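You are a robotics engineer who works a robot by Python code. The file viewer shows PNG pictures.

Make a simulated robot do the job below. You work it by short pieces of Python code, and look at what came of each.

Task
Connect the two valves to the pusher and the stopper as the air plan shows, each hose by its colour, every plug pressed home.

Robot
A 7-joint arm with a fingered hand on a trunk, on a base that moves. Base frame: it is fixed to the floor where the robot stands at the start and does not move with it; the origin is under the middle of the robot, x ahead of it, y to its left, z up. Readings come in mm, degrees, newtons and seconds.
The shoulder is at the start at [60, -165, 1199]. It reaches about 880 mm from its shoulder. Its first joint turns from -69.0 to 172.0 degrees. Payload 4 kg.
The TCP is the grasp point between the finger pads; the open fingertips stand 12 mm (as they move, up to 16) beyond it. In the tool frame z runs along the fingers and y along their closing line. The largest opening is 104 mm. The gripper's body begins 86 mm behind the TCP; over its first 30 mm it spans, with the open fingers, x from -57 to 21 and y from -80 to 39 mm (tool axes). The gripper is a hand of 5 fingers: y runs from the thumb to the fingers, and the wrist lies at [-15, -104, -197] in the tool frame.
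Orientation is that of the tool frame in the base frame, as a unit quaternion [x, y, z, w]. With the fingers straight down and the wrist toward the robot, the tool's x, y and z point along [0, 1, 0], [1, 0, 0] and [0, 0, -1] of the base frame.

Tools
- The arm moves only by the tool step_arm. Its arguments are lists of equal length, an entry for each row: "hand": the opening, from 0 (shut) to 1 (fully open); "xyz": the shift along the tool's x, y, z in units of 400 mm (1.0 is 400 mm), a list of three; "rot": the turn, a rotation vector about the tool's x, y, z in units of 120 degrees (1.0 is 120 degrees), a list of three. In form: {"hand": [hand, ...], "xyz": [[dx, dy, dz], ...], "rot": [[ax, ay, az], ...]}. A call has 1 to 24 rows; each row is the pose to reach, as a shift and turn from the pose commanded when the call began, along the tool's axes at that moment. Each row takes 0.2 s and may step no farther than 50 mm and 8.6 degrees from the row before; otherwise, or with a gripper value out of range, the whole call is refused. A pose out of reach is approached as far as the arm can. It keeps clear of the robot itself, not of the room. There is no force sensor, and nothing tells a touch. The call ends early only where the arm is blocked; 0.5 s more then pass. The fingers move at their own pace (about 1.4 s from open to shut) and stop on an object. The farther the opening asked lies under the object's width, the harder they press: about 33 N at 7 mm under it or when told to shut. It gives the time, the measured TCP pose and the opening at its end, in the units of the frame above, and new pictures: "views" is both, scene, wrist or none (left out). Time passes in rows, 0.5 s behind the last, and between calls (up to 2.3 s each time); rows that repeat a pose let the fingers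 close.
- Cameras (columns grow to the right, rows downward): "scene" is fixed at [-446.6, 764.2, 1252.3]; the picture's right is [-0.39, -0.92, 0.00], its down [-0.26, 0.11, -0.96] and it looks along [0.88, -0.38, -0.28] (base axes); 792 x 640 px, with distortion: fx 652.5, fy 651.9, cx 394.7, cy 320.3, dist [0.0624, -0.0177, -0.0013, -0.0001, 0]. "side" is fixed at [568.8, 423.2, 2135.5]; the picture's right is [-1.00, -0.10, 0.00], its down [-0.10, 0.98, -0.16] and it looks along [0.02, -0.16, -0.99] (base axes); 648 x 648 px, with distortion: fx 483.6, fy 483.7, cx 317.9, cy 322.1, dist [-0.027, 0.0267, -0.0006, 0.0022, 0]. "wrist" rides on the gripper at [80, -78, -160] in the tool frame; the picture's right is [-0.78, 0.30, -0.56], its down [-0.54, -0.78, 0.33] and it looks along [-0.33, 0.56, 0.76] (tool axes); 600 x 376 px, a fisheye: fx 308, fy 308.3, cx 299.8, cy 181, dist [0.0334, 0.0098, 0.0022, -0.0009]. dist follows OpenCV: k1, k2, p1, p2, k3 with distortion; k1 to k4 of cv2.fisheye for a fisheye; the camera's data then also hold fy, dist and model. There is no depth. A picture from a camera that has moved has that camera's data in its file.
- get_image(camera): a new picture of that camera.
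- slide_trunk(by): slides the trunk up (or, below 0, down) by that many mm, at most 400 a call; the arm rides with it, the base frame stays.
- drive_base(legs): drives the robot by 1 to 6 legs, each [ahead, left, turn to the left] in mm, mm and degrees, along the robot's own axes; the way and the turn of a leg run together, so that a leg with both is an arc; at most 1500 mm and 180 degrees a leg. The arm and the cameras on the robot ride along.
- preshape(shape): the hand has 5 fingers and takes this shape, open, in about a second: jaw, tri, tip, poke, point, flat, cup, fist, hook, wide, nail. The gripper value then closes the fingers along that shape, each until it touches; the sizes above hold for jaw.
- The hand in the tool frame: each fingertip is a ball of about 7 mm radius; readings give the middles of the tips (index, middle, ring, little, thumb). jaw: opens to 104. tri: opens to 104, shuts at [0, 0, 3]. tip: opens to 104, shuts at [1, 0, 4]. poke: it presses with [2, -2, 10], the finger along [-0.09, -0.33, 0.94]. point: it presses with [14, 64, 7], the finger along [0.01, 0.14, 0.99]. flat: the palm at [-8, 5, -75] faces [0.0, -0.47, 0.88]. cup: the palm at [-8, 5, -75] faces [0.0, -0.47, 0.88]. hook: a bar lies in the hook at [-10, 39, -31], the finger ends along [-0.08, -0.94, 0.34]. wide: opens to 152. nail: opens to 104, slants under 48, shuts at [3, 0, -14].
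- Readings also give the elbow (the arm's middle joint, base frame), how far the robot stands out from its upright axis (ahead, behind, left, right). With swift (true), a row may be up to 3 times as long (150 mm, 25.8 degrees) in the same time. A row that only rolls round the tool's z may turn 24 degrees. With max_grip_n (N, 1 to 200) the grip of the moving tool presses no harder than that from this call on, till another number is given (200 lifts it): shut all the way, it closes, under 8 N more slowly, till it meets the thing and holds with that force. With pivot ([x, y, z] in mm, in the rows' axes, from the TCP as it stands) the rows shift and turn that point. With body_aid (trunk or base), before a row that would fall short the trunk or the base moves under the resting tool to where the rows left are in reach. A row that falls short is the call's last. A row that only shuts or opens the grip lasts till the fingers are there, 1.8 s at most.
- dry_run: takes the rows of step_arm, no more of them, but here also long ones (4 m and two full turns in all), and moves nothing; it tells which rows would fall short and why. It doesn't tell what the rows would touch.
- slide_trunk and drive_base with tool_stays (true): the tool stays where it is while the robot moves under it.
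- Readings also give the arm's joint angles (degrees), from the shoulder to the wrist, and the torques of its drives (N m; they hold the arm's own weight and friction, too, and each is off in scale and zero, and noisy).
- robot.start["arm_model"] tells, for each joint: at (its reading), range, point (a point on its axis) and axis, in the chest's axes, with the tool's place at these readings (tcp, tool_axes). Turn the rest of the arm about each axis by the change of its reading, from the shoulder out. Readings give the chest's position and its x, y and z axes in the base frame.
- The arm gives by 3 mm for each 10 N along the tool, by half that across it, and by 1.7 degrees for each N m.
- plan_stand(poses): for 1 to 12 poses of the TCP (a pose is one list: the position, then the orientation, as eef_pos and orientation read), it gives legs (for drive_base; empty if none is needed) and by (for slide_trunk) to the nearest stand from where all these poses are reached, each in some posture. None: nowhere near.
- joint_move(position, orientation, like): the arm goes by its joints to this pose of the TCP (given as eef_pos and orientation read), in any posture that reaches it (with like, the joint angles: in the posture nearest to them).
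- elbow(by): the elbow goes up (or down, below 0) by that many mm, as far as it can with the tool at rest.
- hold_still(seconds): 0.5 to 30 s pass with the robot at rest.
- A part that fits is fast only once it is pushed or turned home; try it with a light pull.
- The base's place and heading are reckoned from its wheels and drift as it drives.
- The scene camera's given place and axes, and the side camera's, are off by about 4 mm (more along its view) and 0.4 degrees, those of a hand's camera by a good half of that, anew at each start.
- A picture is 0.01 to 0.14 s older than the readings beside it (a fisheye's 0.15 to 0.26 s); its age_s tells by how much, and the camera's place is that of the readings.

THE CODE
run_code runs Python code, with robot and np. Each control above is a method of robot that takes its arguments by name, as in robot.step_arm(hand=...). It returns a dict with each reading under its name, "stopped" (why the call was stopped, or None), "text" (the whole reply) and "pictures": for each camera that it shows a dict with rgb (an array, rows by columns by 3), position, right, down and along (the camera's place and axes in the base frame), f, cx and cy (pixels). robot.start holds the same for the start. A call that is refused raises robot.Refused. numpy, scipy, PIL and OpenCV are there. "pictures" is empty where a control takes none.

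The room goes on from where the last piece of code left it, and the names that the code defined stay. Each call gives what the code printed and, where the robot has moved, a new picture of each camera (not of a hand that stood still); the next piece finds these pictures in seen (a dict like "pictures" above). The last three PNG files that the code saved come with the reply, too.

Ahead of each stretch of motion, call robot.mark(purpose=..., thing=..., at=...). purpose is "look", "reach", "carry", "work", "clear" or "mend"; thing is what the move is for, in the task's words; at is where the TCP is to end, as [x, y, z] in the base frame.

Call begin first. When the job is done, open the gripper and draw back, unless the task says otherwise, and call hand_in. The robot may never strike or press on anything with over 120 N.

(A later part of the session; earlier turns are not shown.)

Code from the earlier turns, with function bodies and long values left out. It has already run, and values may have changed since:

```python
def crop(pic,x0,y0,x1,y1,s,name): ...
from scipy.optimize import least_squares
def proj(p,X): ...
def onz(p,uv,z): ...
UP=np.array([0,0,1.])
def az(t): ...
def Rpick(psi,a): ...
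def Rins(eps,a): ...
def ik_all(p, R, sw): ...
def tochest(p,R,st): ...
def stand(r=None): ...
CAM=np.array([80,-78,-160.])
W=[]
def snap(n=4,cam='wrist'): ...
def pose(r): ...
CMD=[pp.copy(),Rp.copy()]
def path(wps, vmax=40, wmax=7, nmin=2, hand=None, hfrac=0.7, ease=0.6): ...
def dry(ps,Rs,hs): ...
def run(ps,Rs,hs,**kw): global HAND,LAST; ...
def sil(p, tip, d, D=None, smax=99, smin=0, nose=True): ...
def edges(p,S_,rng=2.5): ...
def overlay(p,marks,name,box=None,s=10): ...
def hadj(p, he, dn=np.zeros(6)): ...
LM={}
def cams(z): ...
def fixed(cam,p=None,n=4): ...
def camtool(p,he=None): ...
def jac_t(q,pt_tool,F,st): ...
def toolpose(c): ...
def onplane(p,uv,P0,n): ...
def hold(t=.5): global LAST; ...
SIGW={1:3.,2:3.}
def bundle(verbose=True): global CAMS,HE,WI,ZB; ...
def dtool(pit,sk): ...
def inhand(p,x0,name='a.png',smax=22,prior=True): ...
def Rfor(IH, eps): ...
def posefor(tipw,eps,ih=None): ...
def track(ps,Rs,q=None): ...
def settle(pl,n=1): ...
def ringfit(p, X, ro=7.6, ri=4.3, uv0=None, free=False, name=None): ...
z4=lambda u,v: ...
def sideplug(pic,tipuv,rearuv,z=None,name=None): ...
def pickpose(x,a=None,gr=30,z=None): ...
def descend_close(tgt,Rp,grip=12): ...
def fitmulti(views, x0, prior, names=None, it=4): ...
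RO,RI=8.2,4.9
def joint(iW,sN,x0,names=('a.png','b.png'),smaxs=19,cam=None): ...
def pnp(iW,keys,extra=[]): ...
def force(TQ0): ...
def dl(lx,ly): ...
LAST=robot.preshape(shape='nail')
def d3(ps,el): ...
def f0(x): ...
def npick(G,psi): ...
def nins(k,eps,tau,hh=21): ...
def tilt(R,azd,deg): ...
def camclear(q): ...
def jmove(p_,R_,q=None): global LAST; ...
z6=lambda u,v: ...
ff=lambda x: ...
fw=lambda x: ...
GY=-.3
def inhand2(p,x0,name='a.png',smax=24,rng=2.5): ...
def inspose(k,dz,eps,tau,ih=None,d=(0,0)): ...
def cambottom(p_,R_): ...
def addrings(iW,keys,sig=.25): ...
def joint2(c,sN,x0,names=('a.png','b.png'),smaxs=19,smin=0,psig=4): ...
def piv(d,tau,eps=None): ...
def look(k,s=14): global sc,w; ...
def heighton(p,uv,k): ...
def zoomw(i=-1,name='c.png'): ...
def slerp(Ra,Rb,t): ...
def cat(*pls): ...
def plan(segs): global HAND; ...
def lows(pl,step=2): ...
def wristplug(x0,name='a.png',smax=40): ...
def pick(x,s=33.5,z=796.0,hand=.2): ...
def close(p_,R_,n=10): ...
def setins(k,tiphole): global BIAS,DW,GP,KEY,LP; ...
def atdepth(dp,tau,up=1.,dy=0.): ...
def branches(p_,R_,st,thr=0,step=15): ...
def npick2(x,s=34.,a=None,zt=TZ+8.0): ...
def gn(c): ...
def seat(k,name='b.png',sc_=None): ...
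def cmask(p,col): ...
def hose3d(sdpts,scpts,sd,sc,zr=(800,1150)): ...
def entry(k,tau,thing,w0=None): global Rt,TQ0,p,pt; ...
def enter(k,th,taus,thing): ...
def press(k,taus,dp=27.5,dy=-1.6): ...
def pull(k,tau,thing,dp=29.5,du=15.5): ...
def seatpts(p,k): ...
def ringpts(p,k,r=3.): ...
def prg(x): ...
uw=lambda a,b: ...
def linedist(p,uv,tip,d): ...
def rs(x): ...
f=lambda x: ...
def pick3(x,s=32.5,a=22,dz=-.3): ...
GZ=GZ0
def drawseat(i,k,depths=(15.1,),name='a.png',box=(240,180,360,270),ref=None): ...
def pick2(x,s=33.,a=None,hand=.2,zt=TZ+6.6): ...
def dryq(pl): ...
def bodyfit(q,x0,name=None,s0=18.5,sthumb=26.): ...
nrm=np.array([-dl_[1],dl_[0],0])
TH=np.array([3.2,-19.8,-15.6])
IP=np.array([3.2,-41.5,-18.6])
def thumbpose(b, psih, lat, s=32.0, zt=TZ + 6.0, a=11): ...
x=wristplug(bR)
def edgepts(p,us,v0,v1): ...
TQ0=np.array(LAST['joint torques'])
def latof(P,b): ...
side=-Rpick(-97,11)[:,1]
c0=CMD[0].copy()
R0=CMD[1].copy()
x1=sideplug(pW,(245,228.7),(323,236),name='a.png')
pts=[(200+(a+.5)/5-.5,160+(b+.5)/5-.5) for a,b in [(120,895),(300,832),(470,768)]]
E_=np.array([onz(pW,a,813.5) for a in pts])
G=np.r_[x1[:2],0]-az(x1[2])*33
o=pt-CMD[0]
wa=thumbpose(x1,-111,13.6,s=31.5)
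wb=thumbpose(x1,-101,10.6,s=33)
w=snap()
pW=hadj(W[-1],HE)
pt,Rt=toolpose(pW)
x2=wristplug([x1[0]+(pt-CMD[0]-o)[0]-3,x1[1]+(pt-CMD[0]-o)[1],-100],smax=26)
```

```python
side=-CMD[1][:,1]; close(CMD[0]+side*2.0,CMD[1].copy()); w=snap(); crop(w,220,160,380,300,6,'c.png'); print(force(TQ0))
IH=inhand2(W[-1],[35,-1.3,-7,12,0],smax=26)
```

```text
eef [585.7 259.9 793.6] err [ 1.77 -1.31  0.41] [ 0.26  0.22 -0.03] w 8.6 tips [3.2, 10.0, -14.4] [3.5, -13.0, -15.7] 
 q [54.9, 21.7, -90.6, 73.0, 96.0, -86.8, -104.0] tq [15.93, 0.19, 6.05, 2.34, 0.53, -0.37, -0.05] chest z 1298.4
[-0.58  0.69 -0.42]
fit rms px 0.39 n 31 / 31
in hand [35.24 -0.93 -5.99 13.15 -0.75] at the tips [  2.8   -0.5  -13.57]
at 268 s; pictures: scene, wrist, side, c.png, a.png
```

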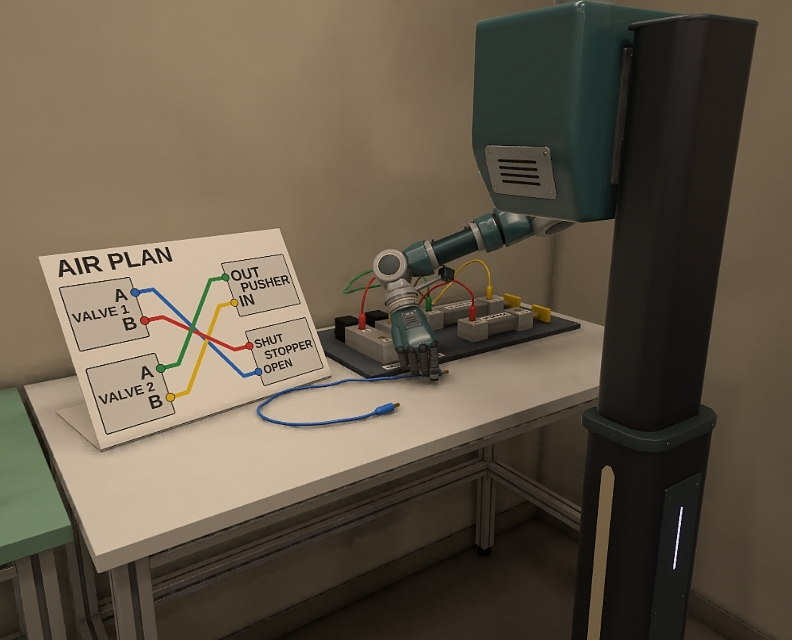

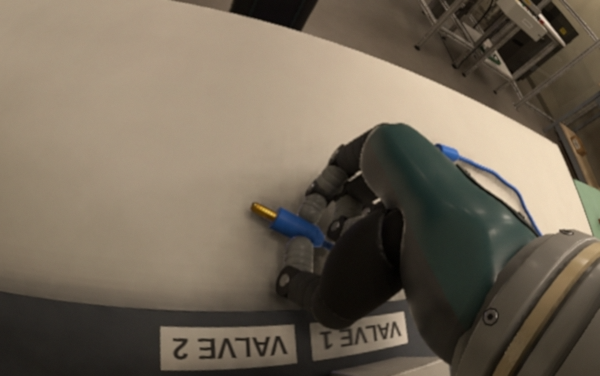

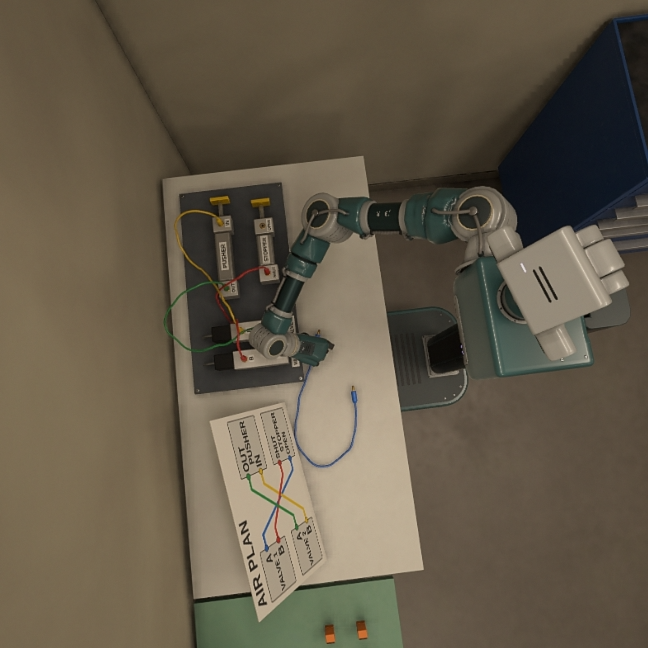

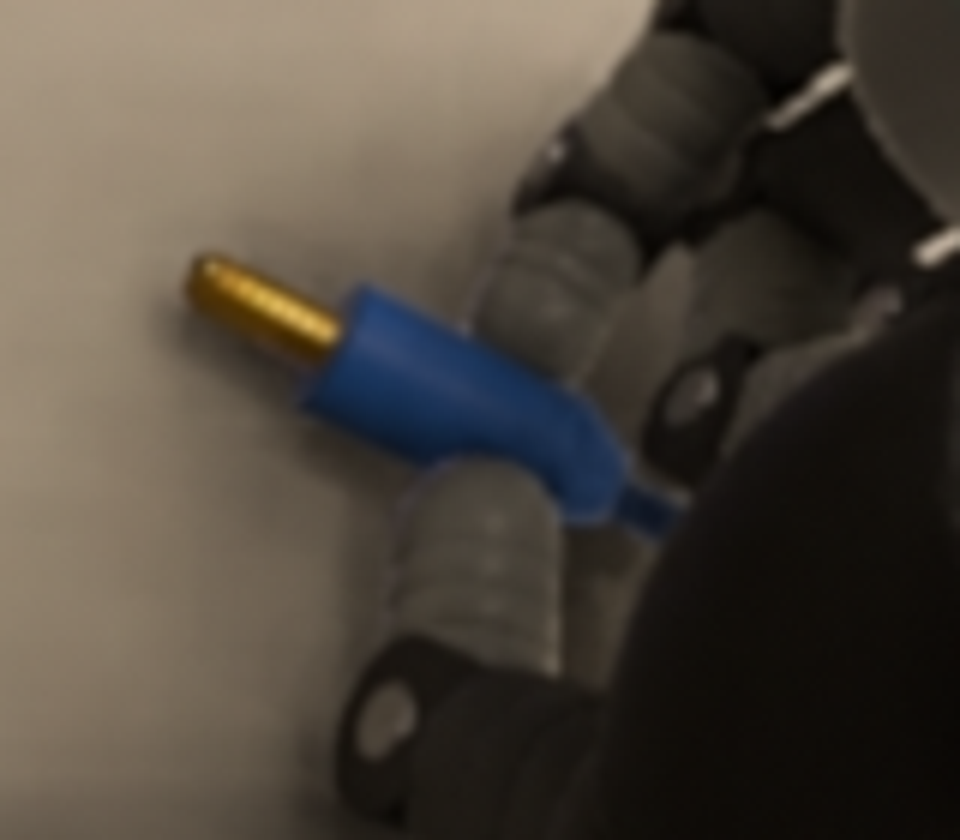

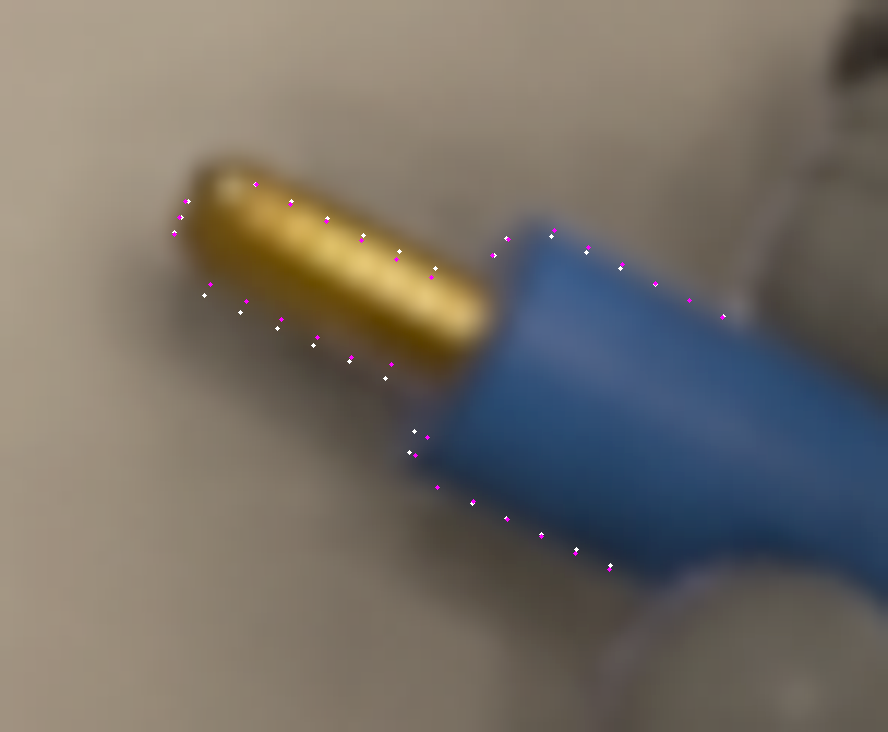

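```python
EPS=2; k='V1A'; IH[:]=[35.3,-.6,-7.5,12,0]
ph,Rh=inspose(k,36,EPS,23); print(ph)
segL=([(CMD[0]+[-2,0,28],CMD[1])],dict(vmax=10,ease=.5))
wps=[(np.array([590,275,900.]),Rins(70,92)),(np.array([636,300,950.]),Rins(42,67)),(np.array([692,312,948.]),Rins(14,39)),(ph,Rh)]
segC=(wps,dict(vmax=26,wmax=5,ease=.6))
pl=settle(plan([segL,segC]),2); print(len(pl[0]))
sub=tuple(a[1::2] for a in pl); print(dry(*sub)); lows(pl,3)
for dz,t_ in ((36,23),(2,11),(-15,19)):
    a,b=inspose(k,dz,EPS,t_); print(dz,t_,cambottom(a,b),(a+b@CAM).round()); branches(a,b,stand(),thr=20)
```

```text
[716.05 315.29 918.02]
29
every row is in reach
fingertips at the last pose, as now bent (base frame): [[702.0, 325.0, 921.0], [668.0, 309.0, 947.0], [669.0, 306.0, 965.0], [667.0, 306.0, 978.0], [702.0, 302.0, 921.0]]
tcp [583. 261. 813.] low [607. 254. 818.] cam [650. 199. 985.] 975
tcp [584. 266. 853.] low [559. 270. 858.] cam [ 645.  192. 1022.] 1012
tcp [591. 276. 903.] low [567. 282. 908.] cam [ 636.  176. 1065.] 1054
tcp [608. 288. 933.] low [585. 298. 937.] cam [ 614.  160. 1080.] 1069
tcp [632. 299. 950.] low [612. 314. 953.] cam [ 591.  151. 1071.] 1059
tcp [658. 306. 950.] low [640. 324. 951.] cam [ 563.  161. 1040.] 1028
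tcp [683. 310. 949.] low [669. 332. 950.] cam [ 546.  182. 1003.] 989
tcp [701. 313. 942.] low [692. 337. 942.] cam [539. 207. 962.] 947
tcp [714. 315. 922.] low [659. 377. 919.] cam [540. 227. 917.] 901
tcp [716. 315. 918.] low [668. 246. 914.] cam [540. 231. 907.] 890
36 23 890.1660421114765 [540. 231. 907.]
L 405
   -105 [  70.   36. -123.  111.  -35.  -58.   41.] 23.9
   -90 [  56.   41. -105.  111.  -35.  -50.   28.] 32.5
   -75 [ 40.  42. -86. 111. -33. -43.  14.] 32.5
   -60 [ 24.  39. -67. 111. -28. -36.  -3.] 32.5
   -45 [ 12.  33. -50. 111. -18. -31. -24.] 32.5
   -30 [  2.  24. -37. 111.  -5. -29. -49.] 32.5
   -15 [ -4.  14. -26. 111.  10. -29. -75.] 32.5
   0 [ -9.   3. -16. 111.  23. -33. -99.] 25.5
2 11 817.9993487896566 [540. 231. 840.]
L 445
   -105 [  61.   31. -125.  102.  -51.  -67.   44.] 21.8
   -105 [  61.   31. -125.  102.  129.   67. -136.] 21.8
   -90 [  49.   37. -108.  102.  -56.  -57.   35.] 38.5
   -90 [  49.   37. -108.  102.  124.   57. -145.] 27.5
   -75 [ 35.  38. -90. 102. -60. -47.  27.] 41.6
   -60 [ 21.  37. -72. 102. -62. -36.  19.] 41.6
   -45 [  9.  31. -55. 102. -62. -26.   8.] 41.6
   -30 [ -1.  24. -41. 102. -54. -15. -10.] 41.6
   -15 [ -8.  14. -29. 102. -13.  -8. -61.] 37.4
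   0 [ -12.    4.  -18.  102.   47.  -12. -131.] 27.0
   0 [ -12.    4.  -18.  102. -133.   12.   49.] 27.0
-15 19 826.3690892928557 [539. 231. 845.]
L 447
   -105 [  62.   32. -124.  102.  -45.  -60.   46.] 23.2
   -105 [  62.   32. -124.  102.  135.   60. -134.] 23.2
   -90 [  50.   37. -107.  102.  -49.  -51.   36.] 40.2
   -90 [  50.   37. -107.  102.  131.   51. -144.] 28.1
   -75 [ 36.  38. -88. 102. -50. -42.  25.] 42.1
   -60 [ 22.  36. -70. 102. -49. -33.  13.] 42.1
   -45 [ 10.  31. -53. 102. -43. -24.  -5.] 42.1
   -30 [  0.  23. -39. 102. -25. -17. -33.] 42.1
   -15 [ -6.  14. -27. 102.   7. -15. -76.] 36.7
   0 [ -10.    3.  -17.  102.   34.  -20. -114.] 26.2
at 268 s; pictures: scene, wrist, side
```

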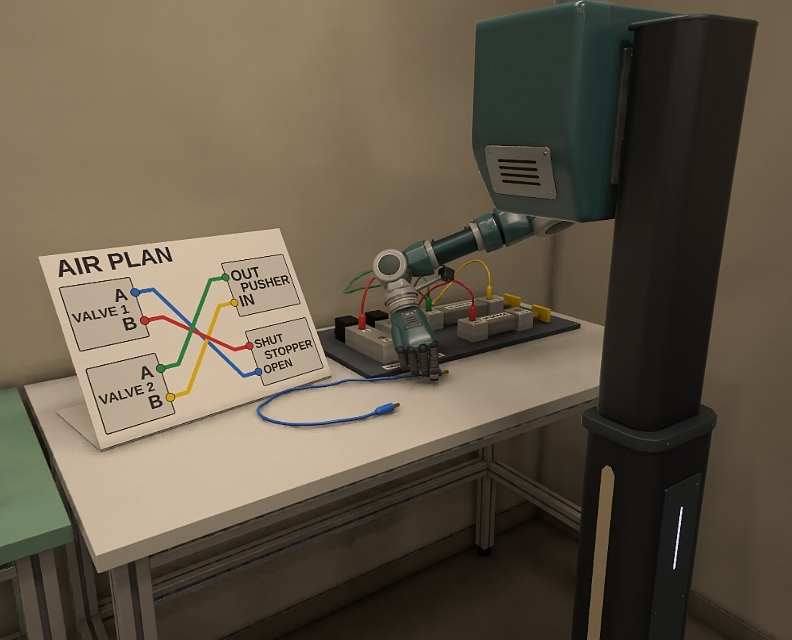

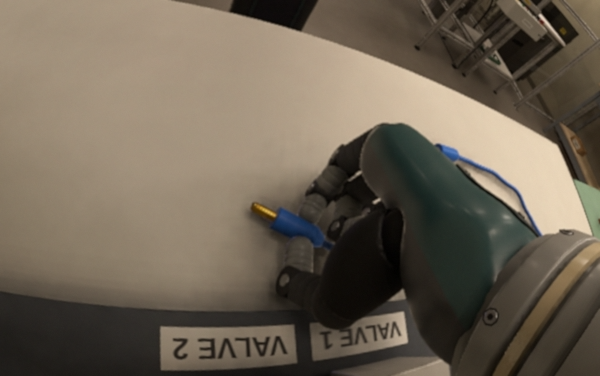

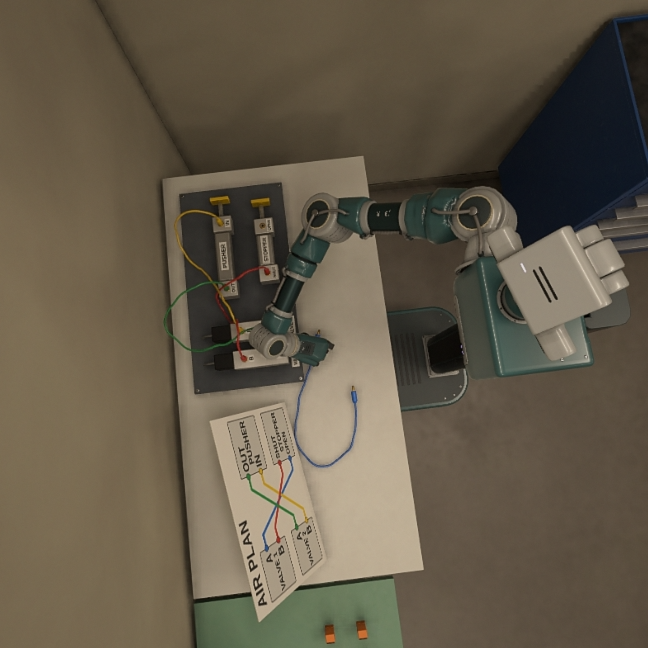

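```python
segC=(wps,dict(vmax=30,wmax=6.2,ease=.5))
pl=plan([segL,segC]); print(len(pl[0]))
if len(pl[0])<24: pl=settle(pl,min(2,24-len(pl[0])))
q6s=[min([abs(q_[5]) for q_,m_,el_ in ik_all(*tochest(a,b,stand()),-70)] or [999]) for a,b in list(zip(pl[0],pl[1]))[::2]]; print(np.round(q6s))
ok,txt=dryq(tuple(a[-24:] for a in pl)); print(ok,txt)
if ok and min(q6s)>15:
    robot.mark(purpose='carry',thing='blue hose plug to valve 1 A',at=ph.round().tolist())
    run(*pl); w=snap(); iW=len(W)-1; SIGW[iW]=1.5
    sC=fixed('scene',n=4); crop(sC,240,200,560,450,3,'b.png'); crop(w,120,100,400,330,4,'c.png')
```

```text
22
[94. 95. 93. 88. 79. 67. 54. 42. 35. 35. 38. 41.]
True every row is in reach
fingertips at the last pose, as now bent (base frame): [[702.0, 325.0, 921.0], [668.0, 3
eef [718.1 313.9 919.2] err [ 2.05 -1.39  1.18] [-0.25  0.25  0.03] w 7.5 tips [5.2, 9.9, -14.4] [2.3, -13.0, -15.5] 
 q [10.0, 31.5, -47.4, 111.7, -14.9, -31.0, -29.7] tq [8.13, 2.35, 4.62, 7.24, -0.37, 0.68, -0.01] chest z 1297.7
at 273 s; pictures: scene, wrist, side, b.png, c.png
```

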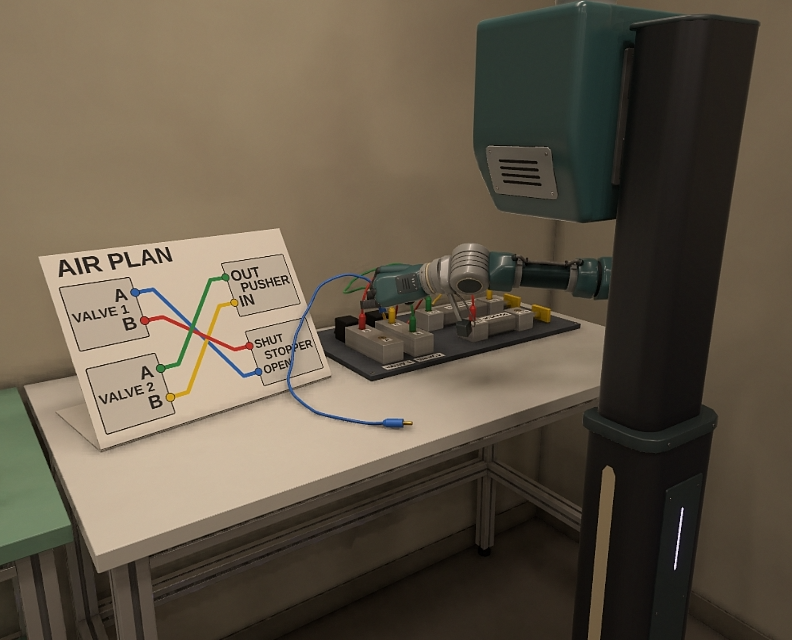

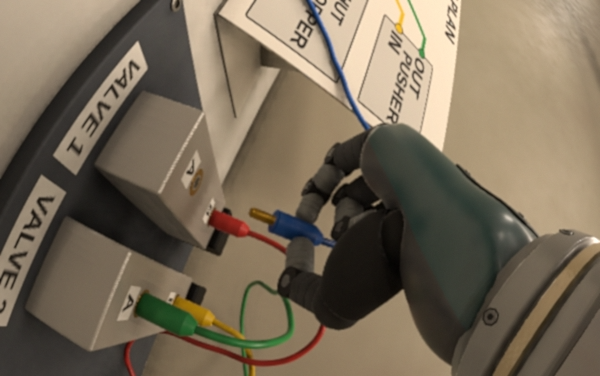

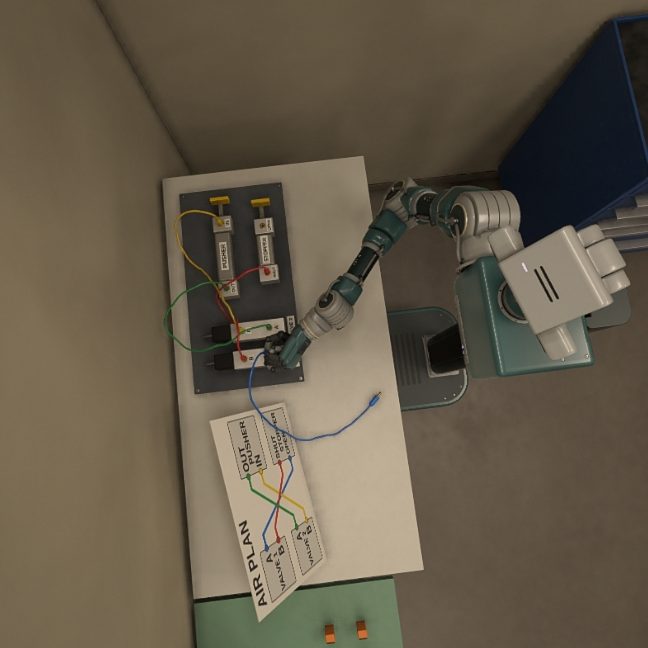

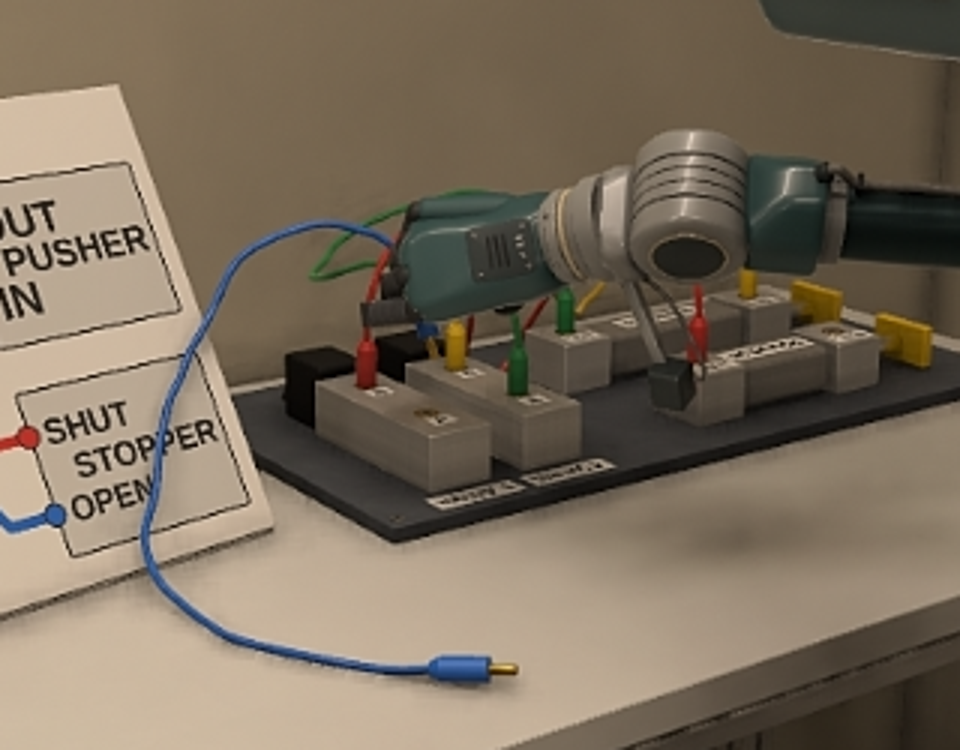

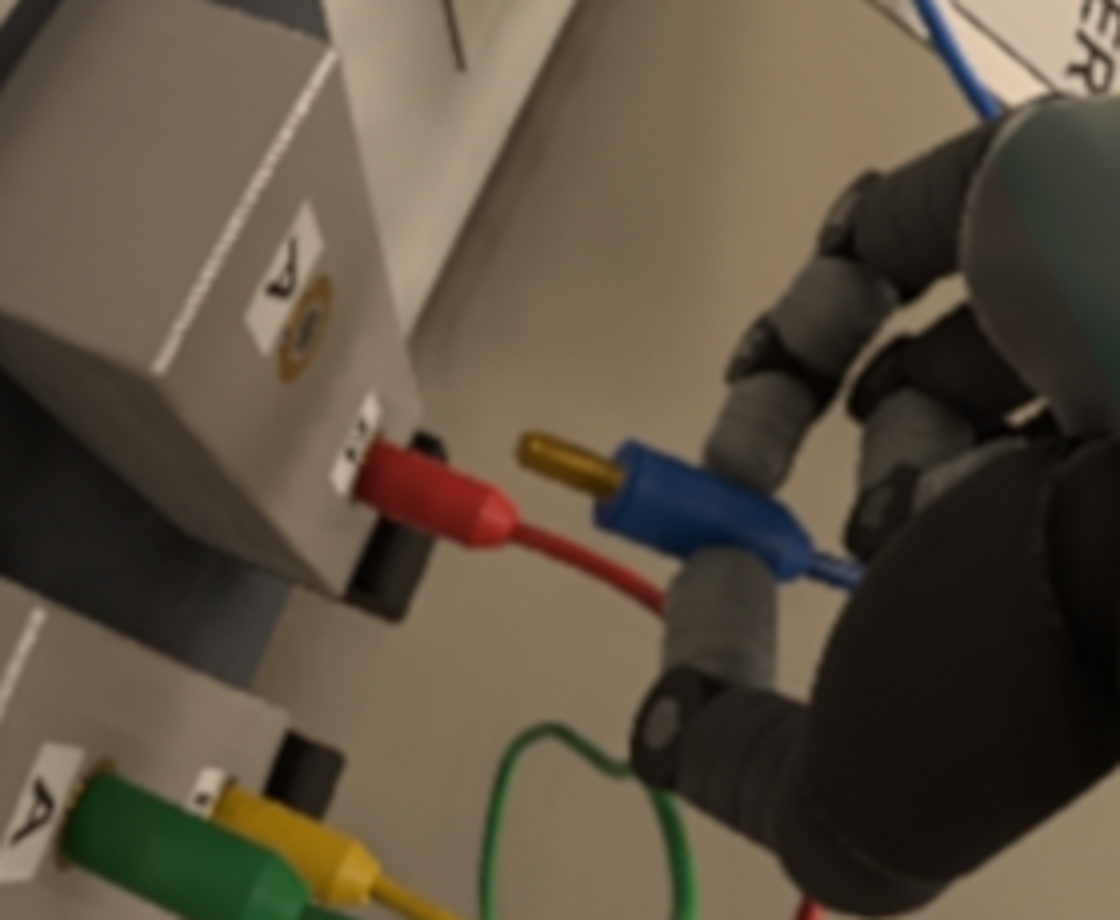

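```python
old=LM[k].copy(); addrings(iW,['V1A']); bundle(False); print(LM[k],LM[k]-old)
sN=fixed('scene',n=8); IH=inhand2(W[iW],[35.5,-4,-11,6,-6],smax=26,name='c.png',rng=3.5)
IH,tip,dw,pt,Rt=joint2(CAMS[iW],sN,IH,smaxs=18,psig=6); off=(pt-CMD[0])*.5; print('off',off,'tip-hole',tip-LM[k])
```

```text
V1A ring-pred [1.7  1.52]
[695.39 313.97 852.57] [-0.   -0.    0.11]
fit rms px 0.15 n 31 / 31
in hand [ 36.25  -5.93 -11.16   2.58  -7.94] at the tips [  2.8   -1.26 -12.66]
in hand [ 36.14  -5.79 -10.87   2.47  -8.01  -0.06  -1.25] +- [0.18 0.29 0.6  1.08 0.6  0.39 0.28] at tips [  2.8   -1.09 -12.31] 
 tip [693.09 308.6  888.76] lean deg [-19.76  -8.81]
off [ 0.52  0.01 -0.17] tip-hole [-2.3  -5.37 36.18]
at 273 s; pictures: c.png, a.png, b.png
```

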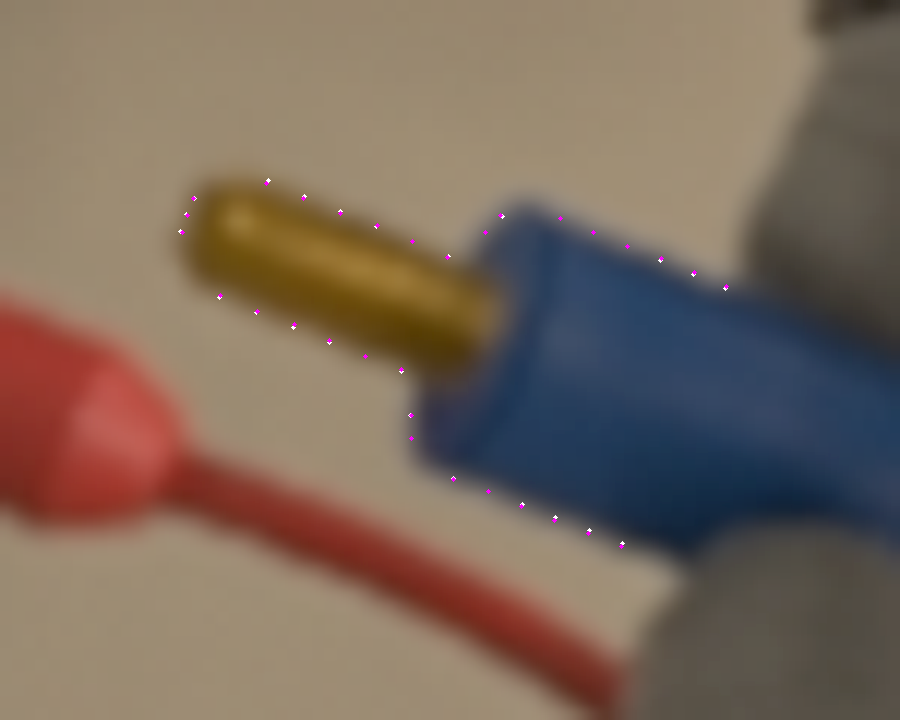

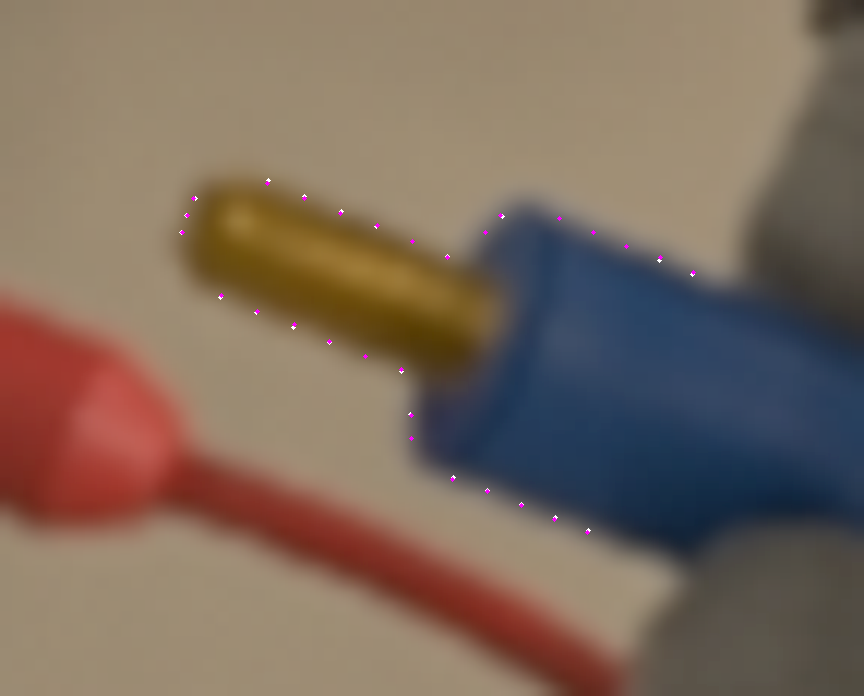

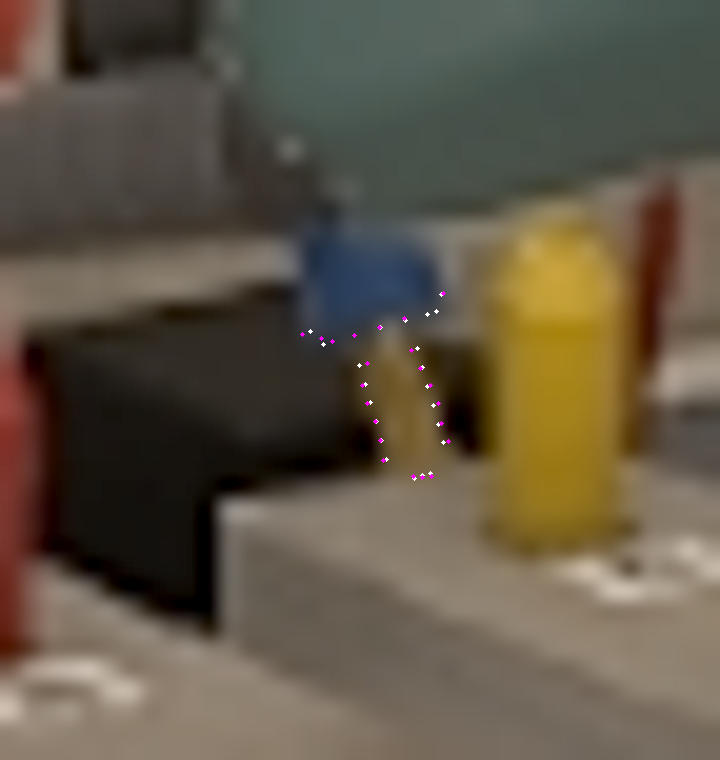

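```python
for dp,t_ in [(-2.2,8),(2,9),(4,9.7),(8,11.2),(15,14)]:
    a,b=inspose(k,-dp,EPS,t_); print(dp,t_,round(cambottom(a,b),1),(a+b@CAM).round())
w_=[inspose(k,15,EPS,12.5),inspose(k,4.5,EPS,8.2)]; w_=[(a-off,b) for a,b in w_]
pl=settle(path(w_,vmax=8,wmax=3,ease=.7),2); print(dryq(pl))
run(*pl); TQ0=np.array(LAST['joint torques']); look(k)
pW=hadj(W[-1],HE); pt,Rt=toolpose(pW); print('tip-hole',pt+Rt@IH[:3]-LM[k])
IHn=inhand2(W[-1],IH,smax=26,name='b.png',rng=3)
```

```text
-2.2 8 809.3 [544. 236. 832.]
2 9 808.2 [544. 236. 831.]
4 9.7 808.3 [544. 236. 830.]
8 11.2 808.9 [543. 236. 831.]
15 14 810.6 [543. 236. 831.]
(True, 'every row is in reach\nfingertips at the last pose, as now bent (base frame): [[696.0, 330.0, 888.0], [654.0, 3')
eef [711.4 320.1 893.5] err [ 0.83 -0.19  2.04] [ 0.2  -0.01 -0.31] w 7.6 tips [5.2, 9.9, -14.4] [3.0, -13.1, -14.7] 
 q [-6.2, 15.7, -31.1, 101.2, -44.8, -7.0, -29.8] tq [5.54, -0.3, 1.9, 7.77, 0.04, 0.59, 0.03] chest z 1298.5
tip-hole [ 2.01 -0.42  3.24]
fit rms px 0.27 n 31 / 31
in hand [ 36.33  -6.63 -14.77  -5.47 -10.05] at the tips [  2.8   -0.67 -11.56]
at 275 s; pictures: scene, wrist, side, a.png, c.png, b.png
```

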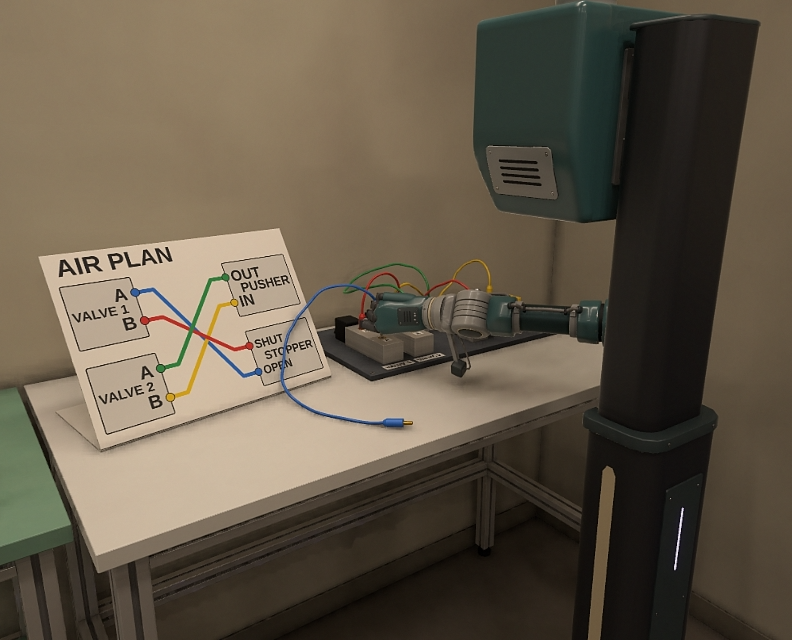

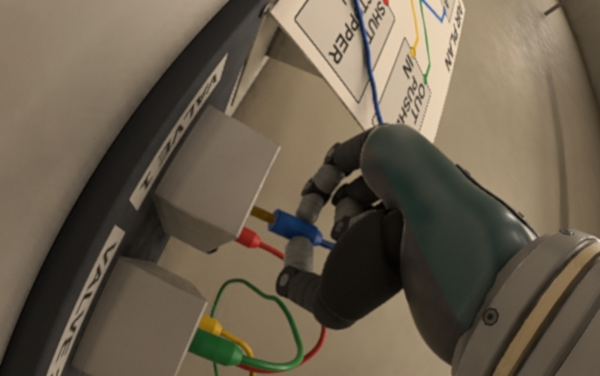

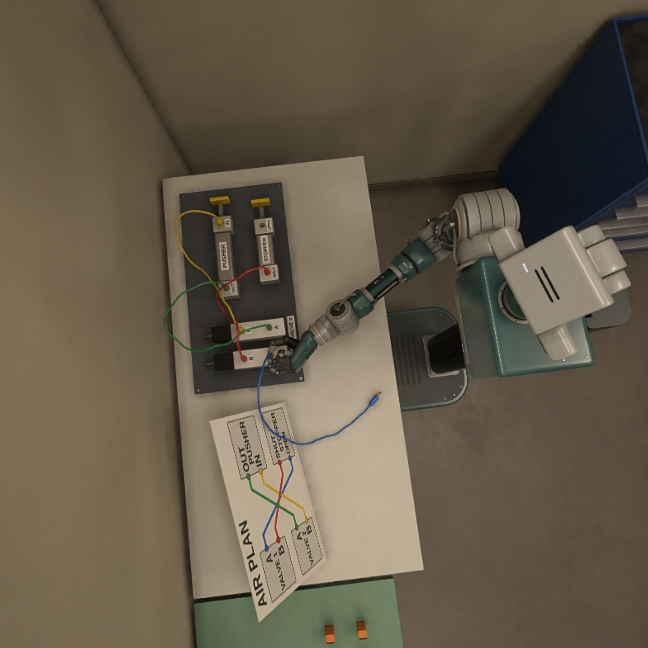

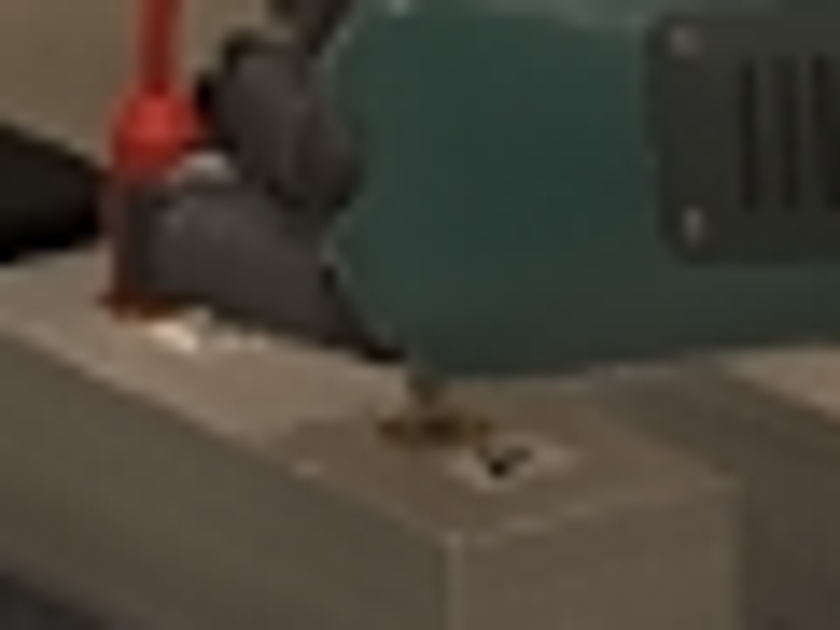

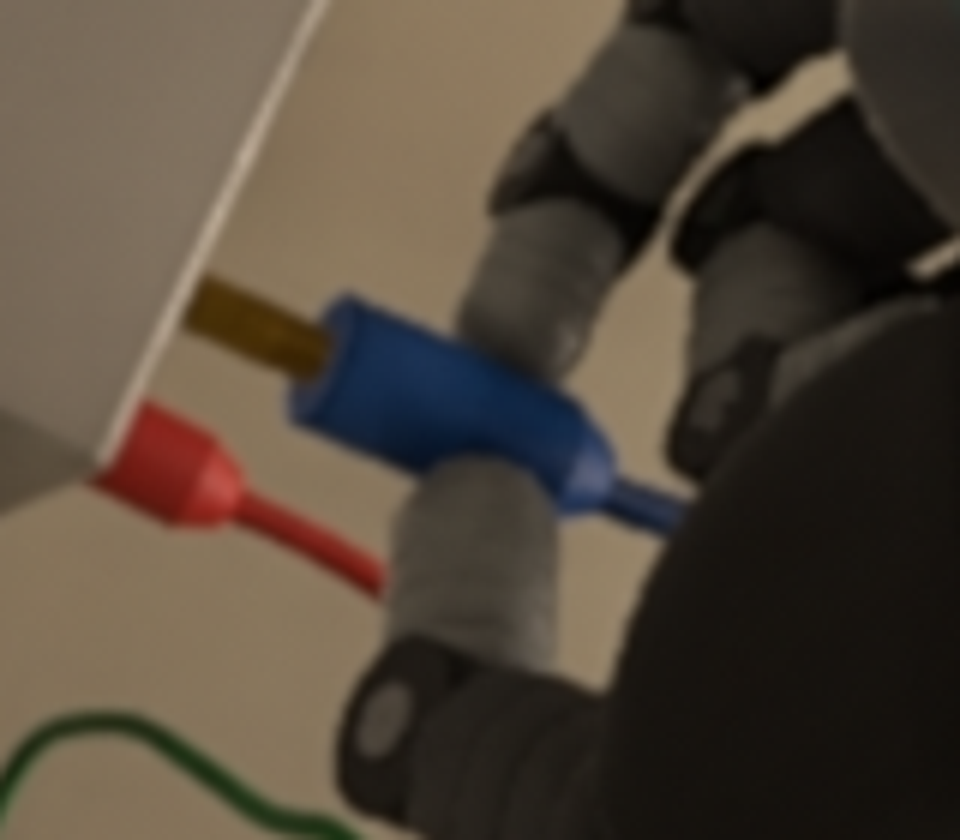

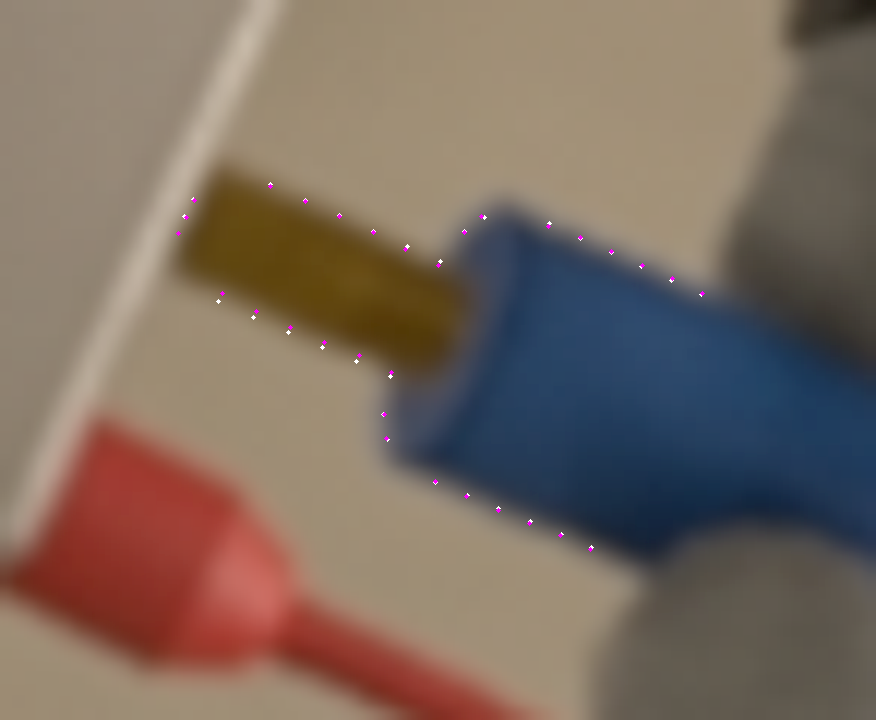

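```python
def camfix(pic,keys,name=None):
    # small pose correction of a wrist picture from seated plugs; keys: {socket: smin}
    dn=np.zeros(6)
    for it in range(4):
        p_=hadj(pic,HE,dn); S={k_:[s_ for s_ in sil(p_,LM[k_]-UP*15.1,-UP,smin=sm,nose=False) if s_[2]!='f'] for k_,sm in keys.items()}
        S_=sum(S.values(),[]); E,nn,Wt=edges(p_,S_,4. if it<2 else 2.); X=np.array([s_[0] for s_ in S_])
        dn=least_squares(lambda d_:np.r_[((proj(hadj(pic,HE,d_),X)-E)*nn).sum(1)*Wt/.5,d_[:3]/1.,d_[3:]/.2],dn,loss='cauchy').x
    p_=hadj(pic,HE,dn)
    if name: overlay(p_,[(proj(p_,X),(255,255,255)),(E[Wt>.2],(255,0,255))],name,s=7)
    return p_,dn
pC,dn=camfix(W[-1],{'V1B':30,'V2A':27},'a.png'); print('dn',dn); pt,Rt=toolpose(pC); print('tool-CMD',pt-CMD[0])
def fullfit(q,x0,name=None,s0=3.5,sthumb=25.,w=(.7,2.,8.,3.)):
    x0=np.array(x0,float); x=x0.copy()
    def S_(x):
        d=dtool(x[3],x[4]); out=[]
        for X,n,tag in sil(q,x[:3],d):
            if tag=='t' and s0>0: continue
            s=(x[:3]-X)@d
            if s<s0-.01: continue
            if tag=='b' and n[1]<0 and sthumb<s: continue
            out.append((X,n,tag))
        return out
    for i in range(4):
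        S0=S_(x); E,nn,Wt=edges(q,S0,2.5 if i<2 else 1.6)
        def rs(x):
            X=np.array([s_[0] for s_ in S_(x)]); d=dtool(x[3],x[4]); g=x[:3]-d*(x[0]-2.8)/d[0]
            r_=((proj(q,X)-E)*nn).sum(1)*Wt/.3 if len(X)==len(E) else np.full(len(E),5.)
            return np.r_[r_,(g[1]-GY)/w[0],(g[2]-GZ)/w[1],(x[3]-x0[3])/w[2],(x[0]-x0[0])/w[3]]
        so=least_squares(rs,x,loss='cauchy'); x=so.x
    if name: overlay(q,[(proj(q,np.array([s_[0] for s_ in sil(q,x[:3],dtool(x[3],x[4]))])),(255,255,255)),(E[Wt>.2],(255,0,255))],name,box=(240,190,350,260),s=10)
    d=dtool(x[3],x[4]); print('in hand',x,'+-',np.sqrt(np.diag(np.linalg.pinv(so.jac.T@so.jac))),'at tips',x[:3]-d*(x[0]-2.8)/d[0]); return x
qa=camtool(hadj(W[iW],HE)); qb=camtool(hadj(W[-1],HE))
xa=fullfit(qa,IH,None,s0=3.5); xb=fullfit(qb,IHn,'b.png',s0=3.5)
xr=fullfit(camtool(hadj(W[82],HE)),[35.5,-2.8,-8.8,10.6,-3.3],None,s0=3.5)
tw=pt+Rt@xb[:3]; dw=Rt@dtool(xb[3],xb[4]); print('tip-hole',tw-LM[k],'lean',np.degrees(dw[:2]))
sN=fixed('scene',n=12); u=np.ravel(proj(sN,LM[k])); g_=sN['rgb'].astype(float)
print(u,'tip',proj(sN,tw),'ball',proj(sN,tw-dw*2.9)); print(np.arange(int(u[0])-6,int(u[0])+7)); print(int(u[1])-6); print(g_.sum(2)[int(u[1])-6:int(u[1])+3,int(u[0])-6:int(u[0])+7].round())
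overlay(sN,[(proj(sN,np.array([s_[0] for s_ in sil(sN,tw,dw,smax=10)])),(255,255,255)),(proj(sN,LM[k]+np.array([az(a)*RO for a in range(0,360,30)])),(0,255,255))],'c.png',s=24)
```

```text
dn [-2.45  0.63  0.07  0.01  0.    0.14]
tool-CMD [ 0.09  0.   -1.34]
in hand [ 36.31  -5.79 -10.77   3.61  -7.6 ] +- [0.46 1.02 2.22 4.52 2.07] at tips [  2.8   -1.31 -12.88]
in hand [ 36.4   -5.42 -11.91   0.13  -7.95] +- [0.5  1.39 2.91 5.61 2.58] at tips [  2.8   -0.73 -11.98]
in hand [35.43 -2.79 -9.19  9.29 -3.65] +- [0.51 1.33 2.8  5.06 2.43] at tips [  2.8   -0.68 -14.53]
tip-hole [-1.5   0.51  3.2 ] lean [-7.69 -7.93]
[381.77 337.39] tip [[381.8  336.11]] ball [[381.54 334.71]]
[375 376 377 378 379 380 381 382 383 384 385 386 387]
331
[[ 92.  76.  78. 137. 130. 148. 136. 136. 135. 138. 139. 141. 139.]
 [270. 179.  64.  47.  75. 160. 141. 132. 134. 135. 137. 137. 139.]
 [333. 343. 329. 286. 272. 185. 157. 135. 133. 128. 133. 128. 137.]
 [315. 313. 322. 328. 323. 163. 134. 160. 217. 221. 234. 212. 231.]
 [306. 302. 289. 301. 309. 221. 140. 193. 240. 241. 239. 239. 235.]
 [297. 273. 249. 288. 243. 209. 183. 182. 178. 213. 224. 240. 235.]
 [239. 245. 240. 141. 133. 164. 105.  87. 123. 174. 146. 214. 231.]
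 [238. 242. 246. 197. 169. 155. 151. 141. 155. 188. 197. 263. 282.]
 [242. 238. 235. 240. 231. 207. 220. 238. 258. 292. 183. 228. 183.]]
at 275 s; pictures: a.png, b.png, c.png
```

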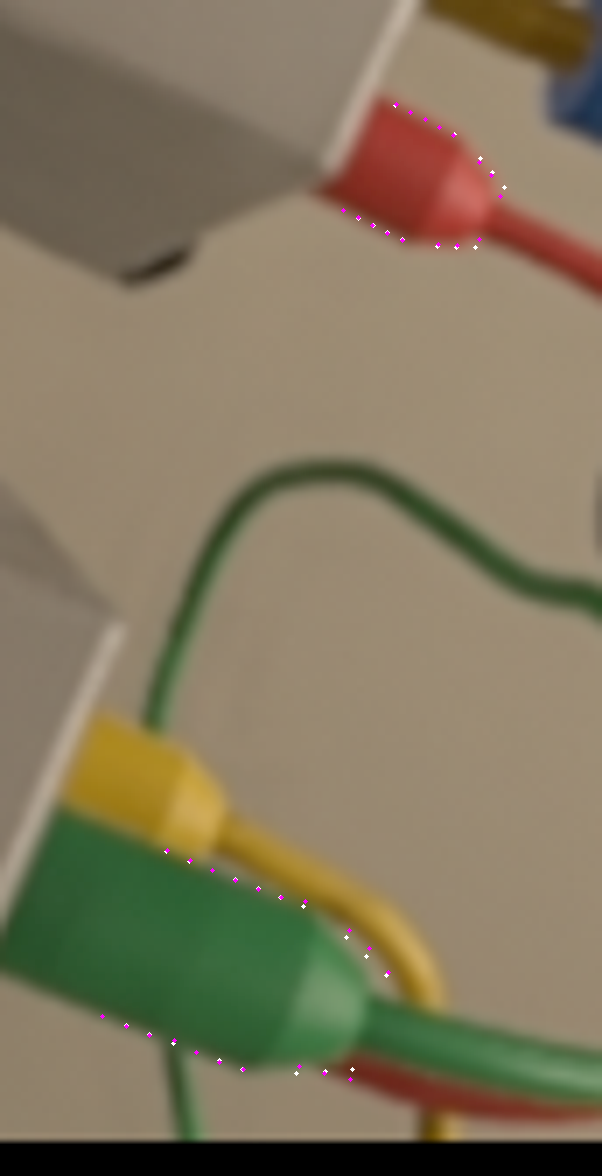

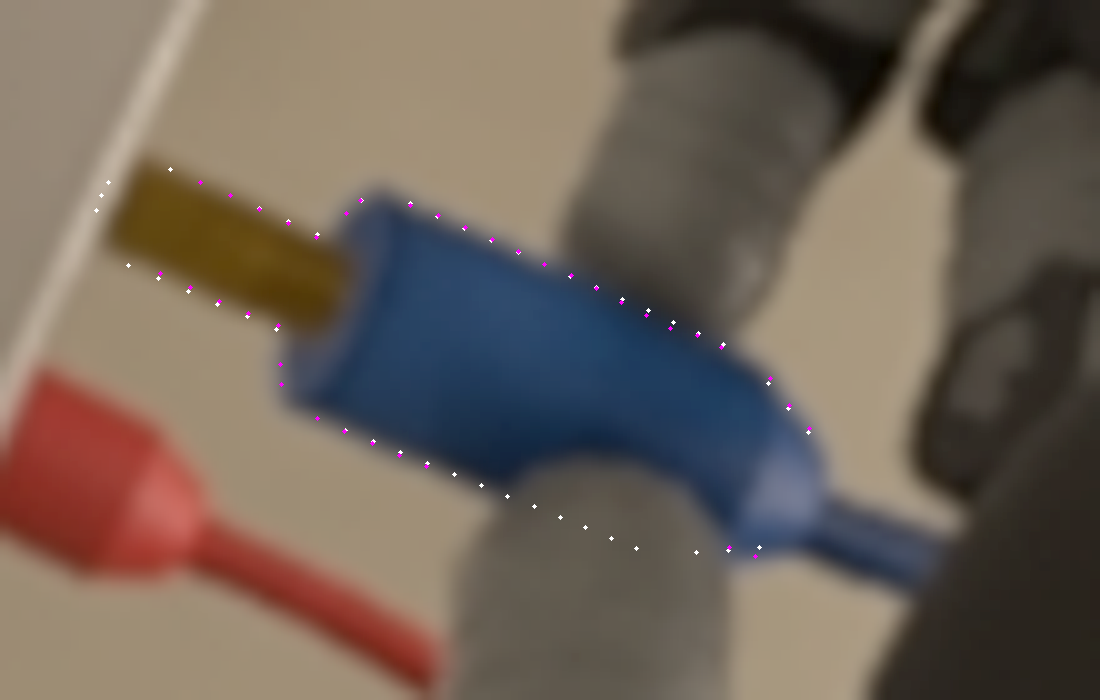

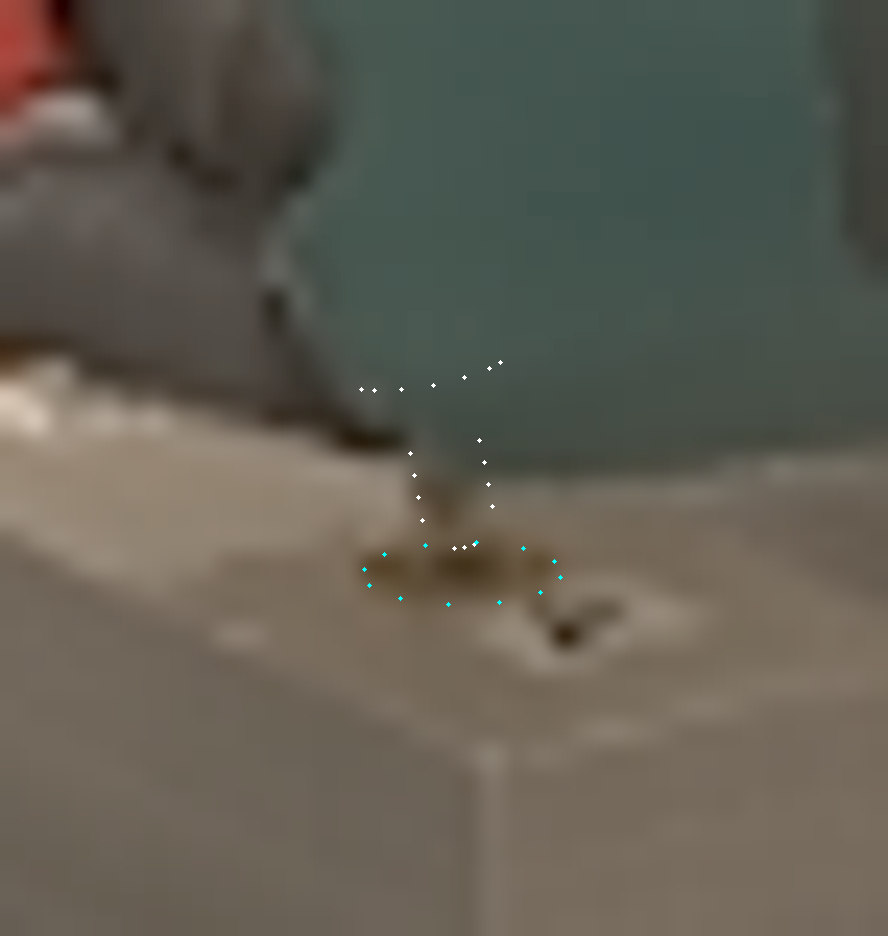

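```python
IH=np.array([36.1,-5.0,-11.0,1.8,-7.3]); setins(k,[-.1,1.3,3.6])
robot.mark(purpose='work',thing='blue hose plug into valve 1 A',at=atdepth(15,15)[0].round().tolist())
w_=[atdepth(-1.,8.3,0),atdepth(3.6,9.5,0.1)]; print([round(cambottom(*a),1) for a in w_])
run(*settle(path(w_,vmax=2,ease=.2),2)); print(force(TQ0),cambottom(*pose(LAST))); look(k)
pC,dn=camfix(W[-1],{'V1B':33,'V2A':30}); pt,Rt=toolpose(pC); print('tool-CMD',pt-CMD[0])
xc=fullfit(camtool(hadj(W[-1],HE)),IH,'b.png',s0=11); print('tip-hole',pt+Rt@xc[:3]-LM[k])
```

```text
L 33.588694745381574 GP [  2.8   -0.73 -12.05] bias [-0.56 -0.53  1.13] lean [-6.08 -7.5 ]
[np.float64(810.1), np.float64(809.3)]
eef [710.7 318.7 884. ] err [ 0.36  0.14 -0.07] [ 0.31 -0.09 -0.24] w 7.6 tips [5.2, 9.9, -14.4] [3.0, -13.1, -14.7] 
 q [-6.1, 15.9, -31.3, 100.3, -44.1, -6.9, -29.3] tq [4.0, 0.54, 2.11, 6.11, 0.04, 0.27, 0.07] chest z 1298.6
[0.62 1.07 2.21] 808.4798406305986
tool-CMD [ 0.94 -0.51 -0.32]
in hand [ 36.4   -4.1  -10.86   2.16  -5.23] +- [0.42 1.12 2.33 4.69 2.22] at tips [  2.8   -1.02 -12.13]
tip-hole [-0.56 -0.47 -3.  ]
at 277 s; pictures: scene, wrist, side, a.png, c.png, b.png
```

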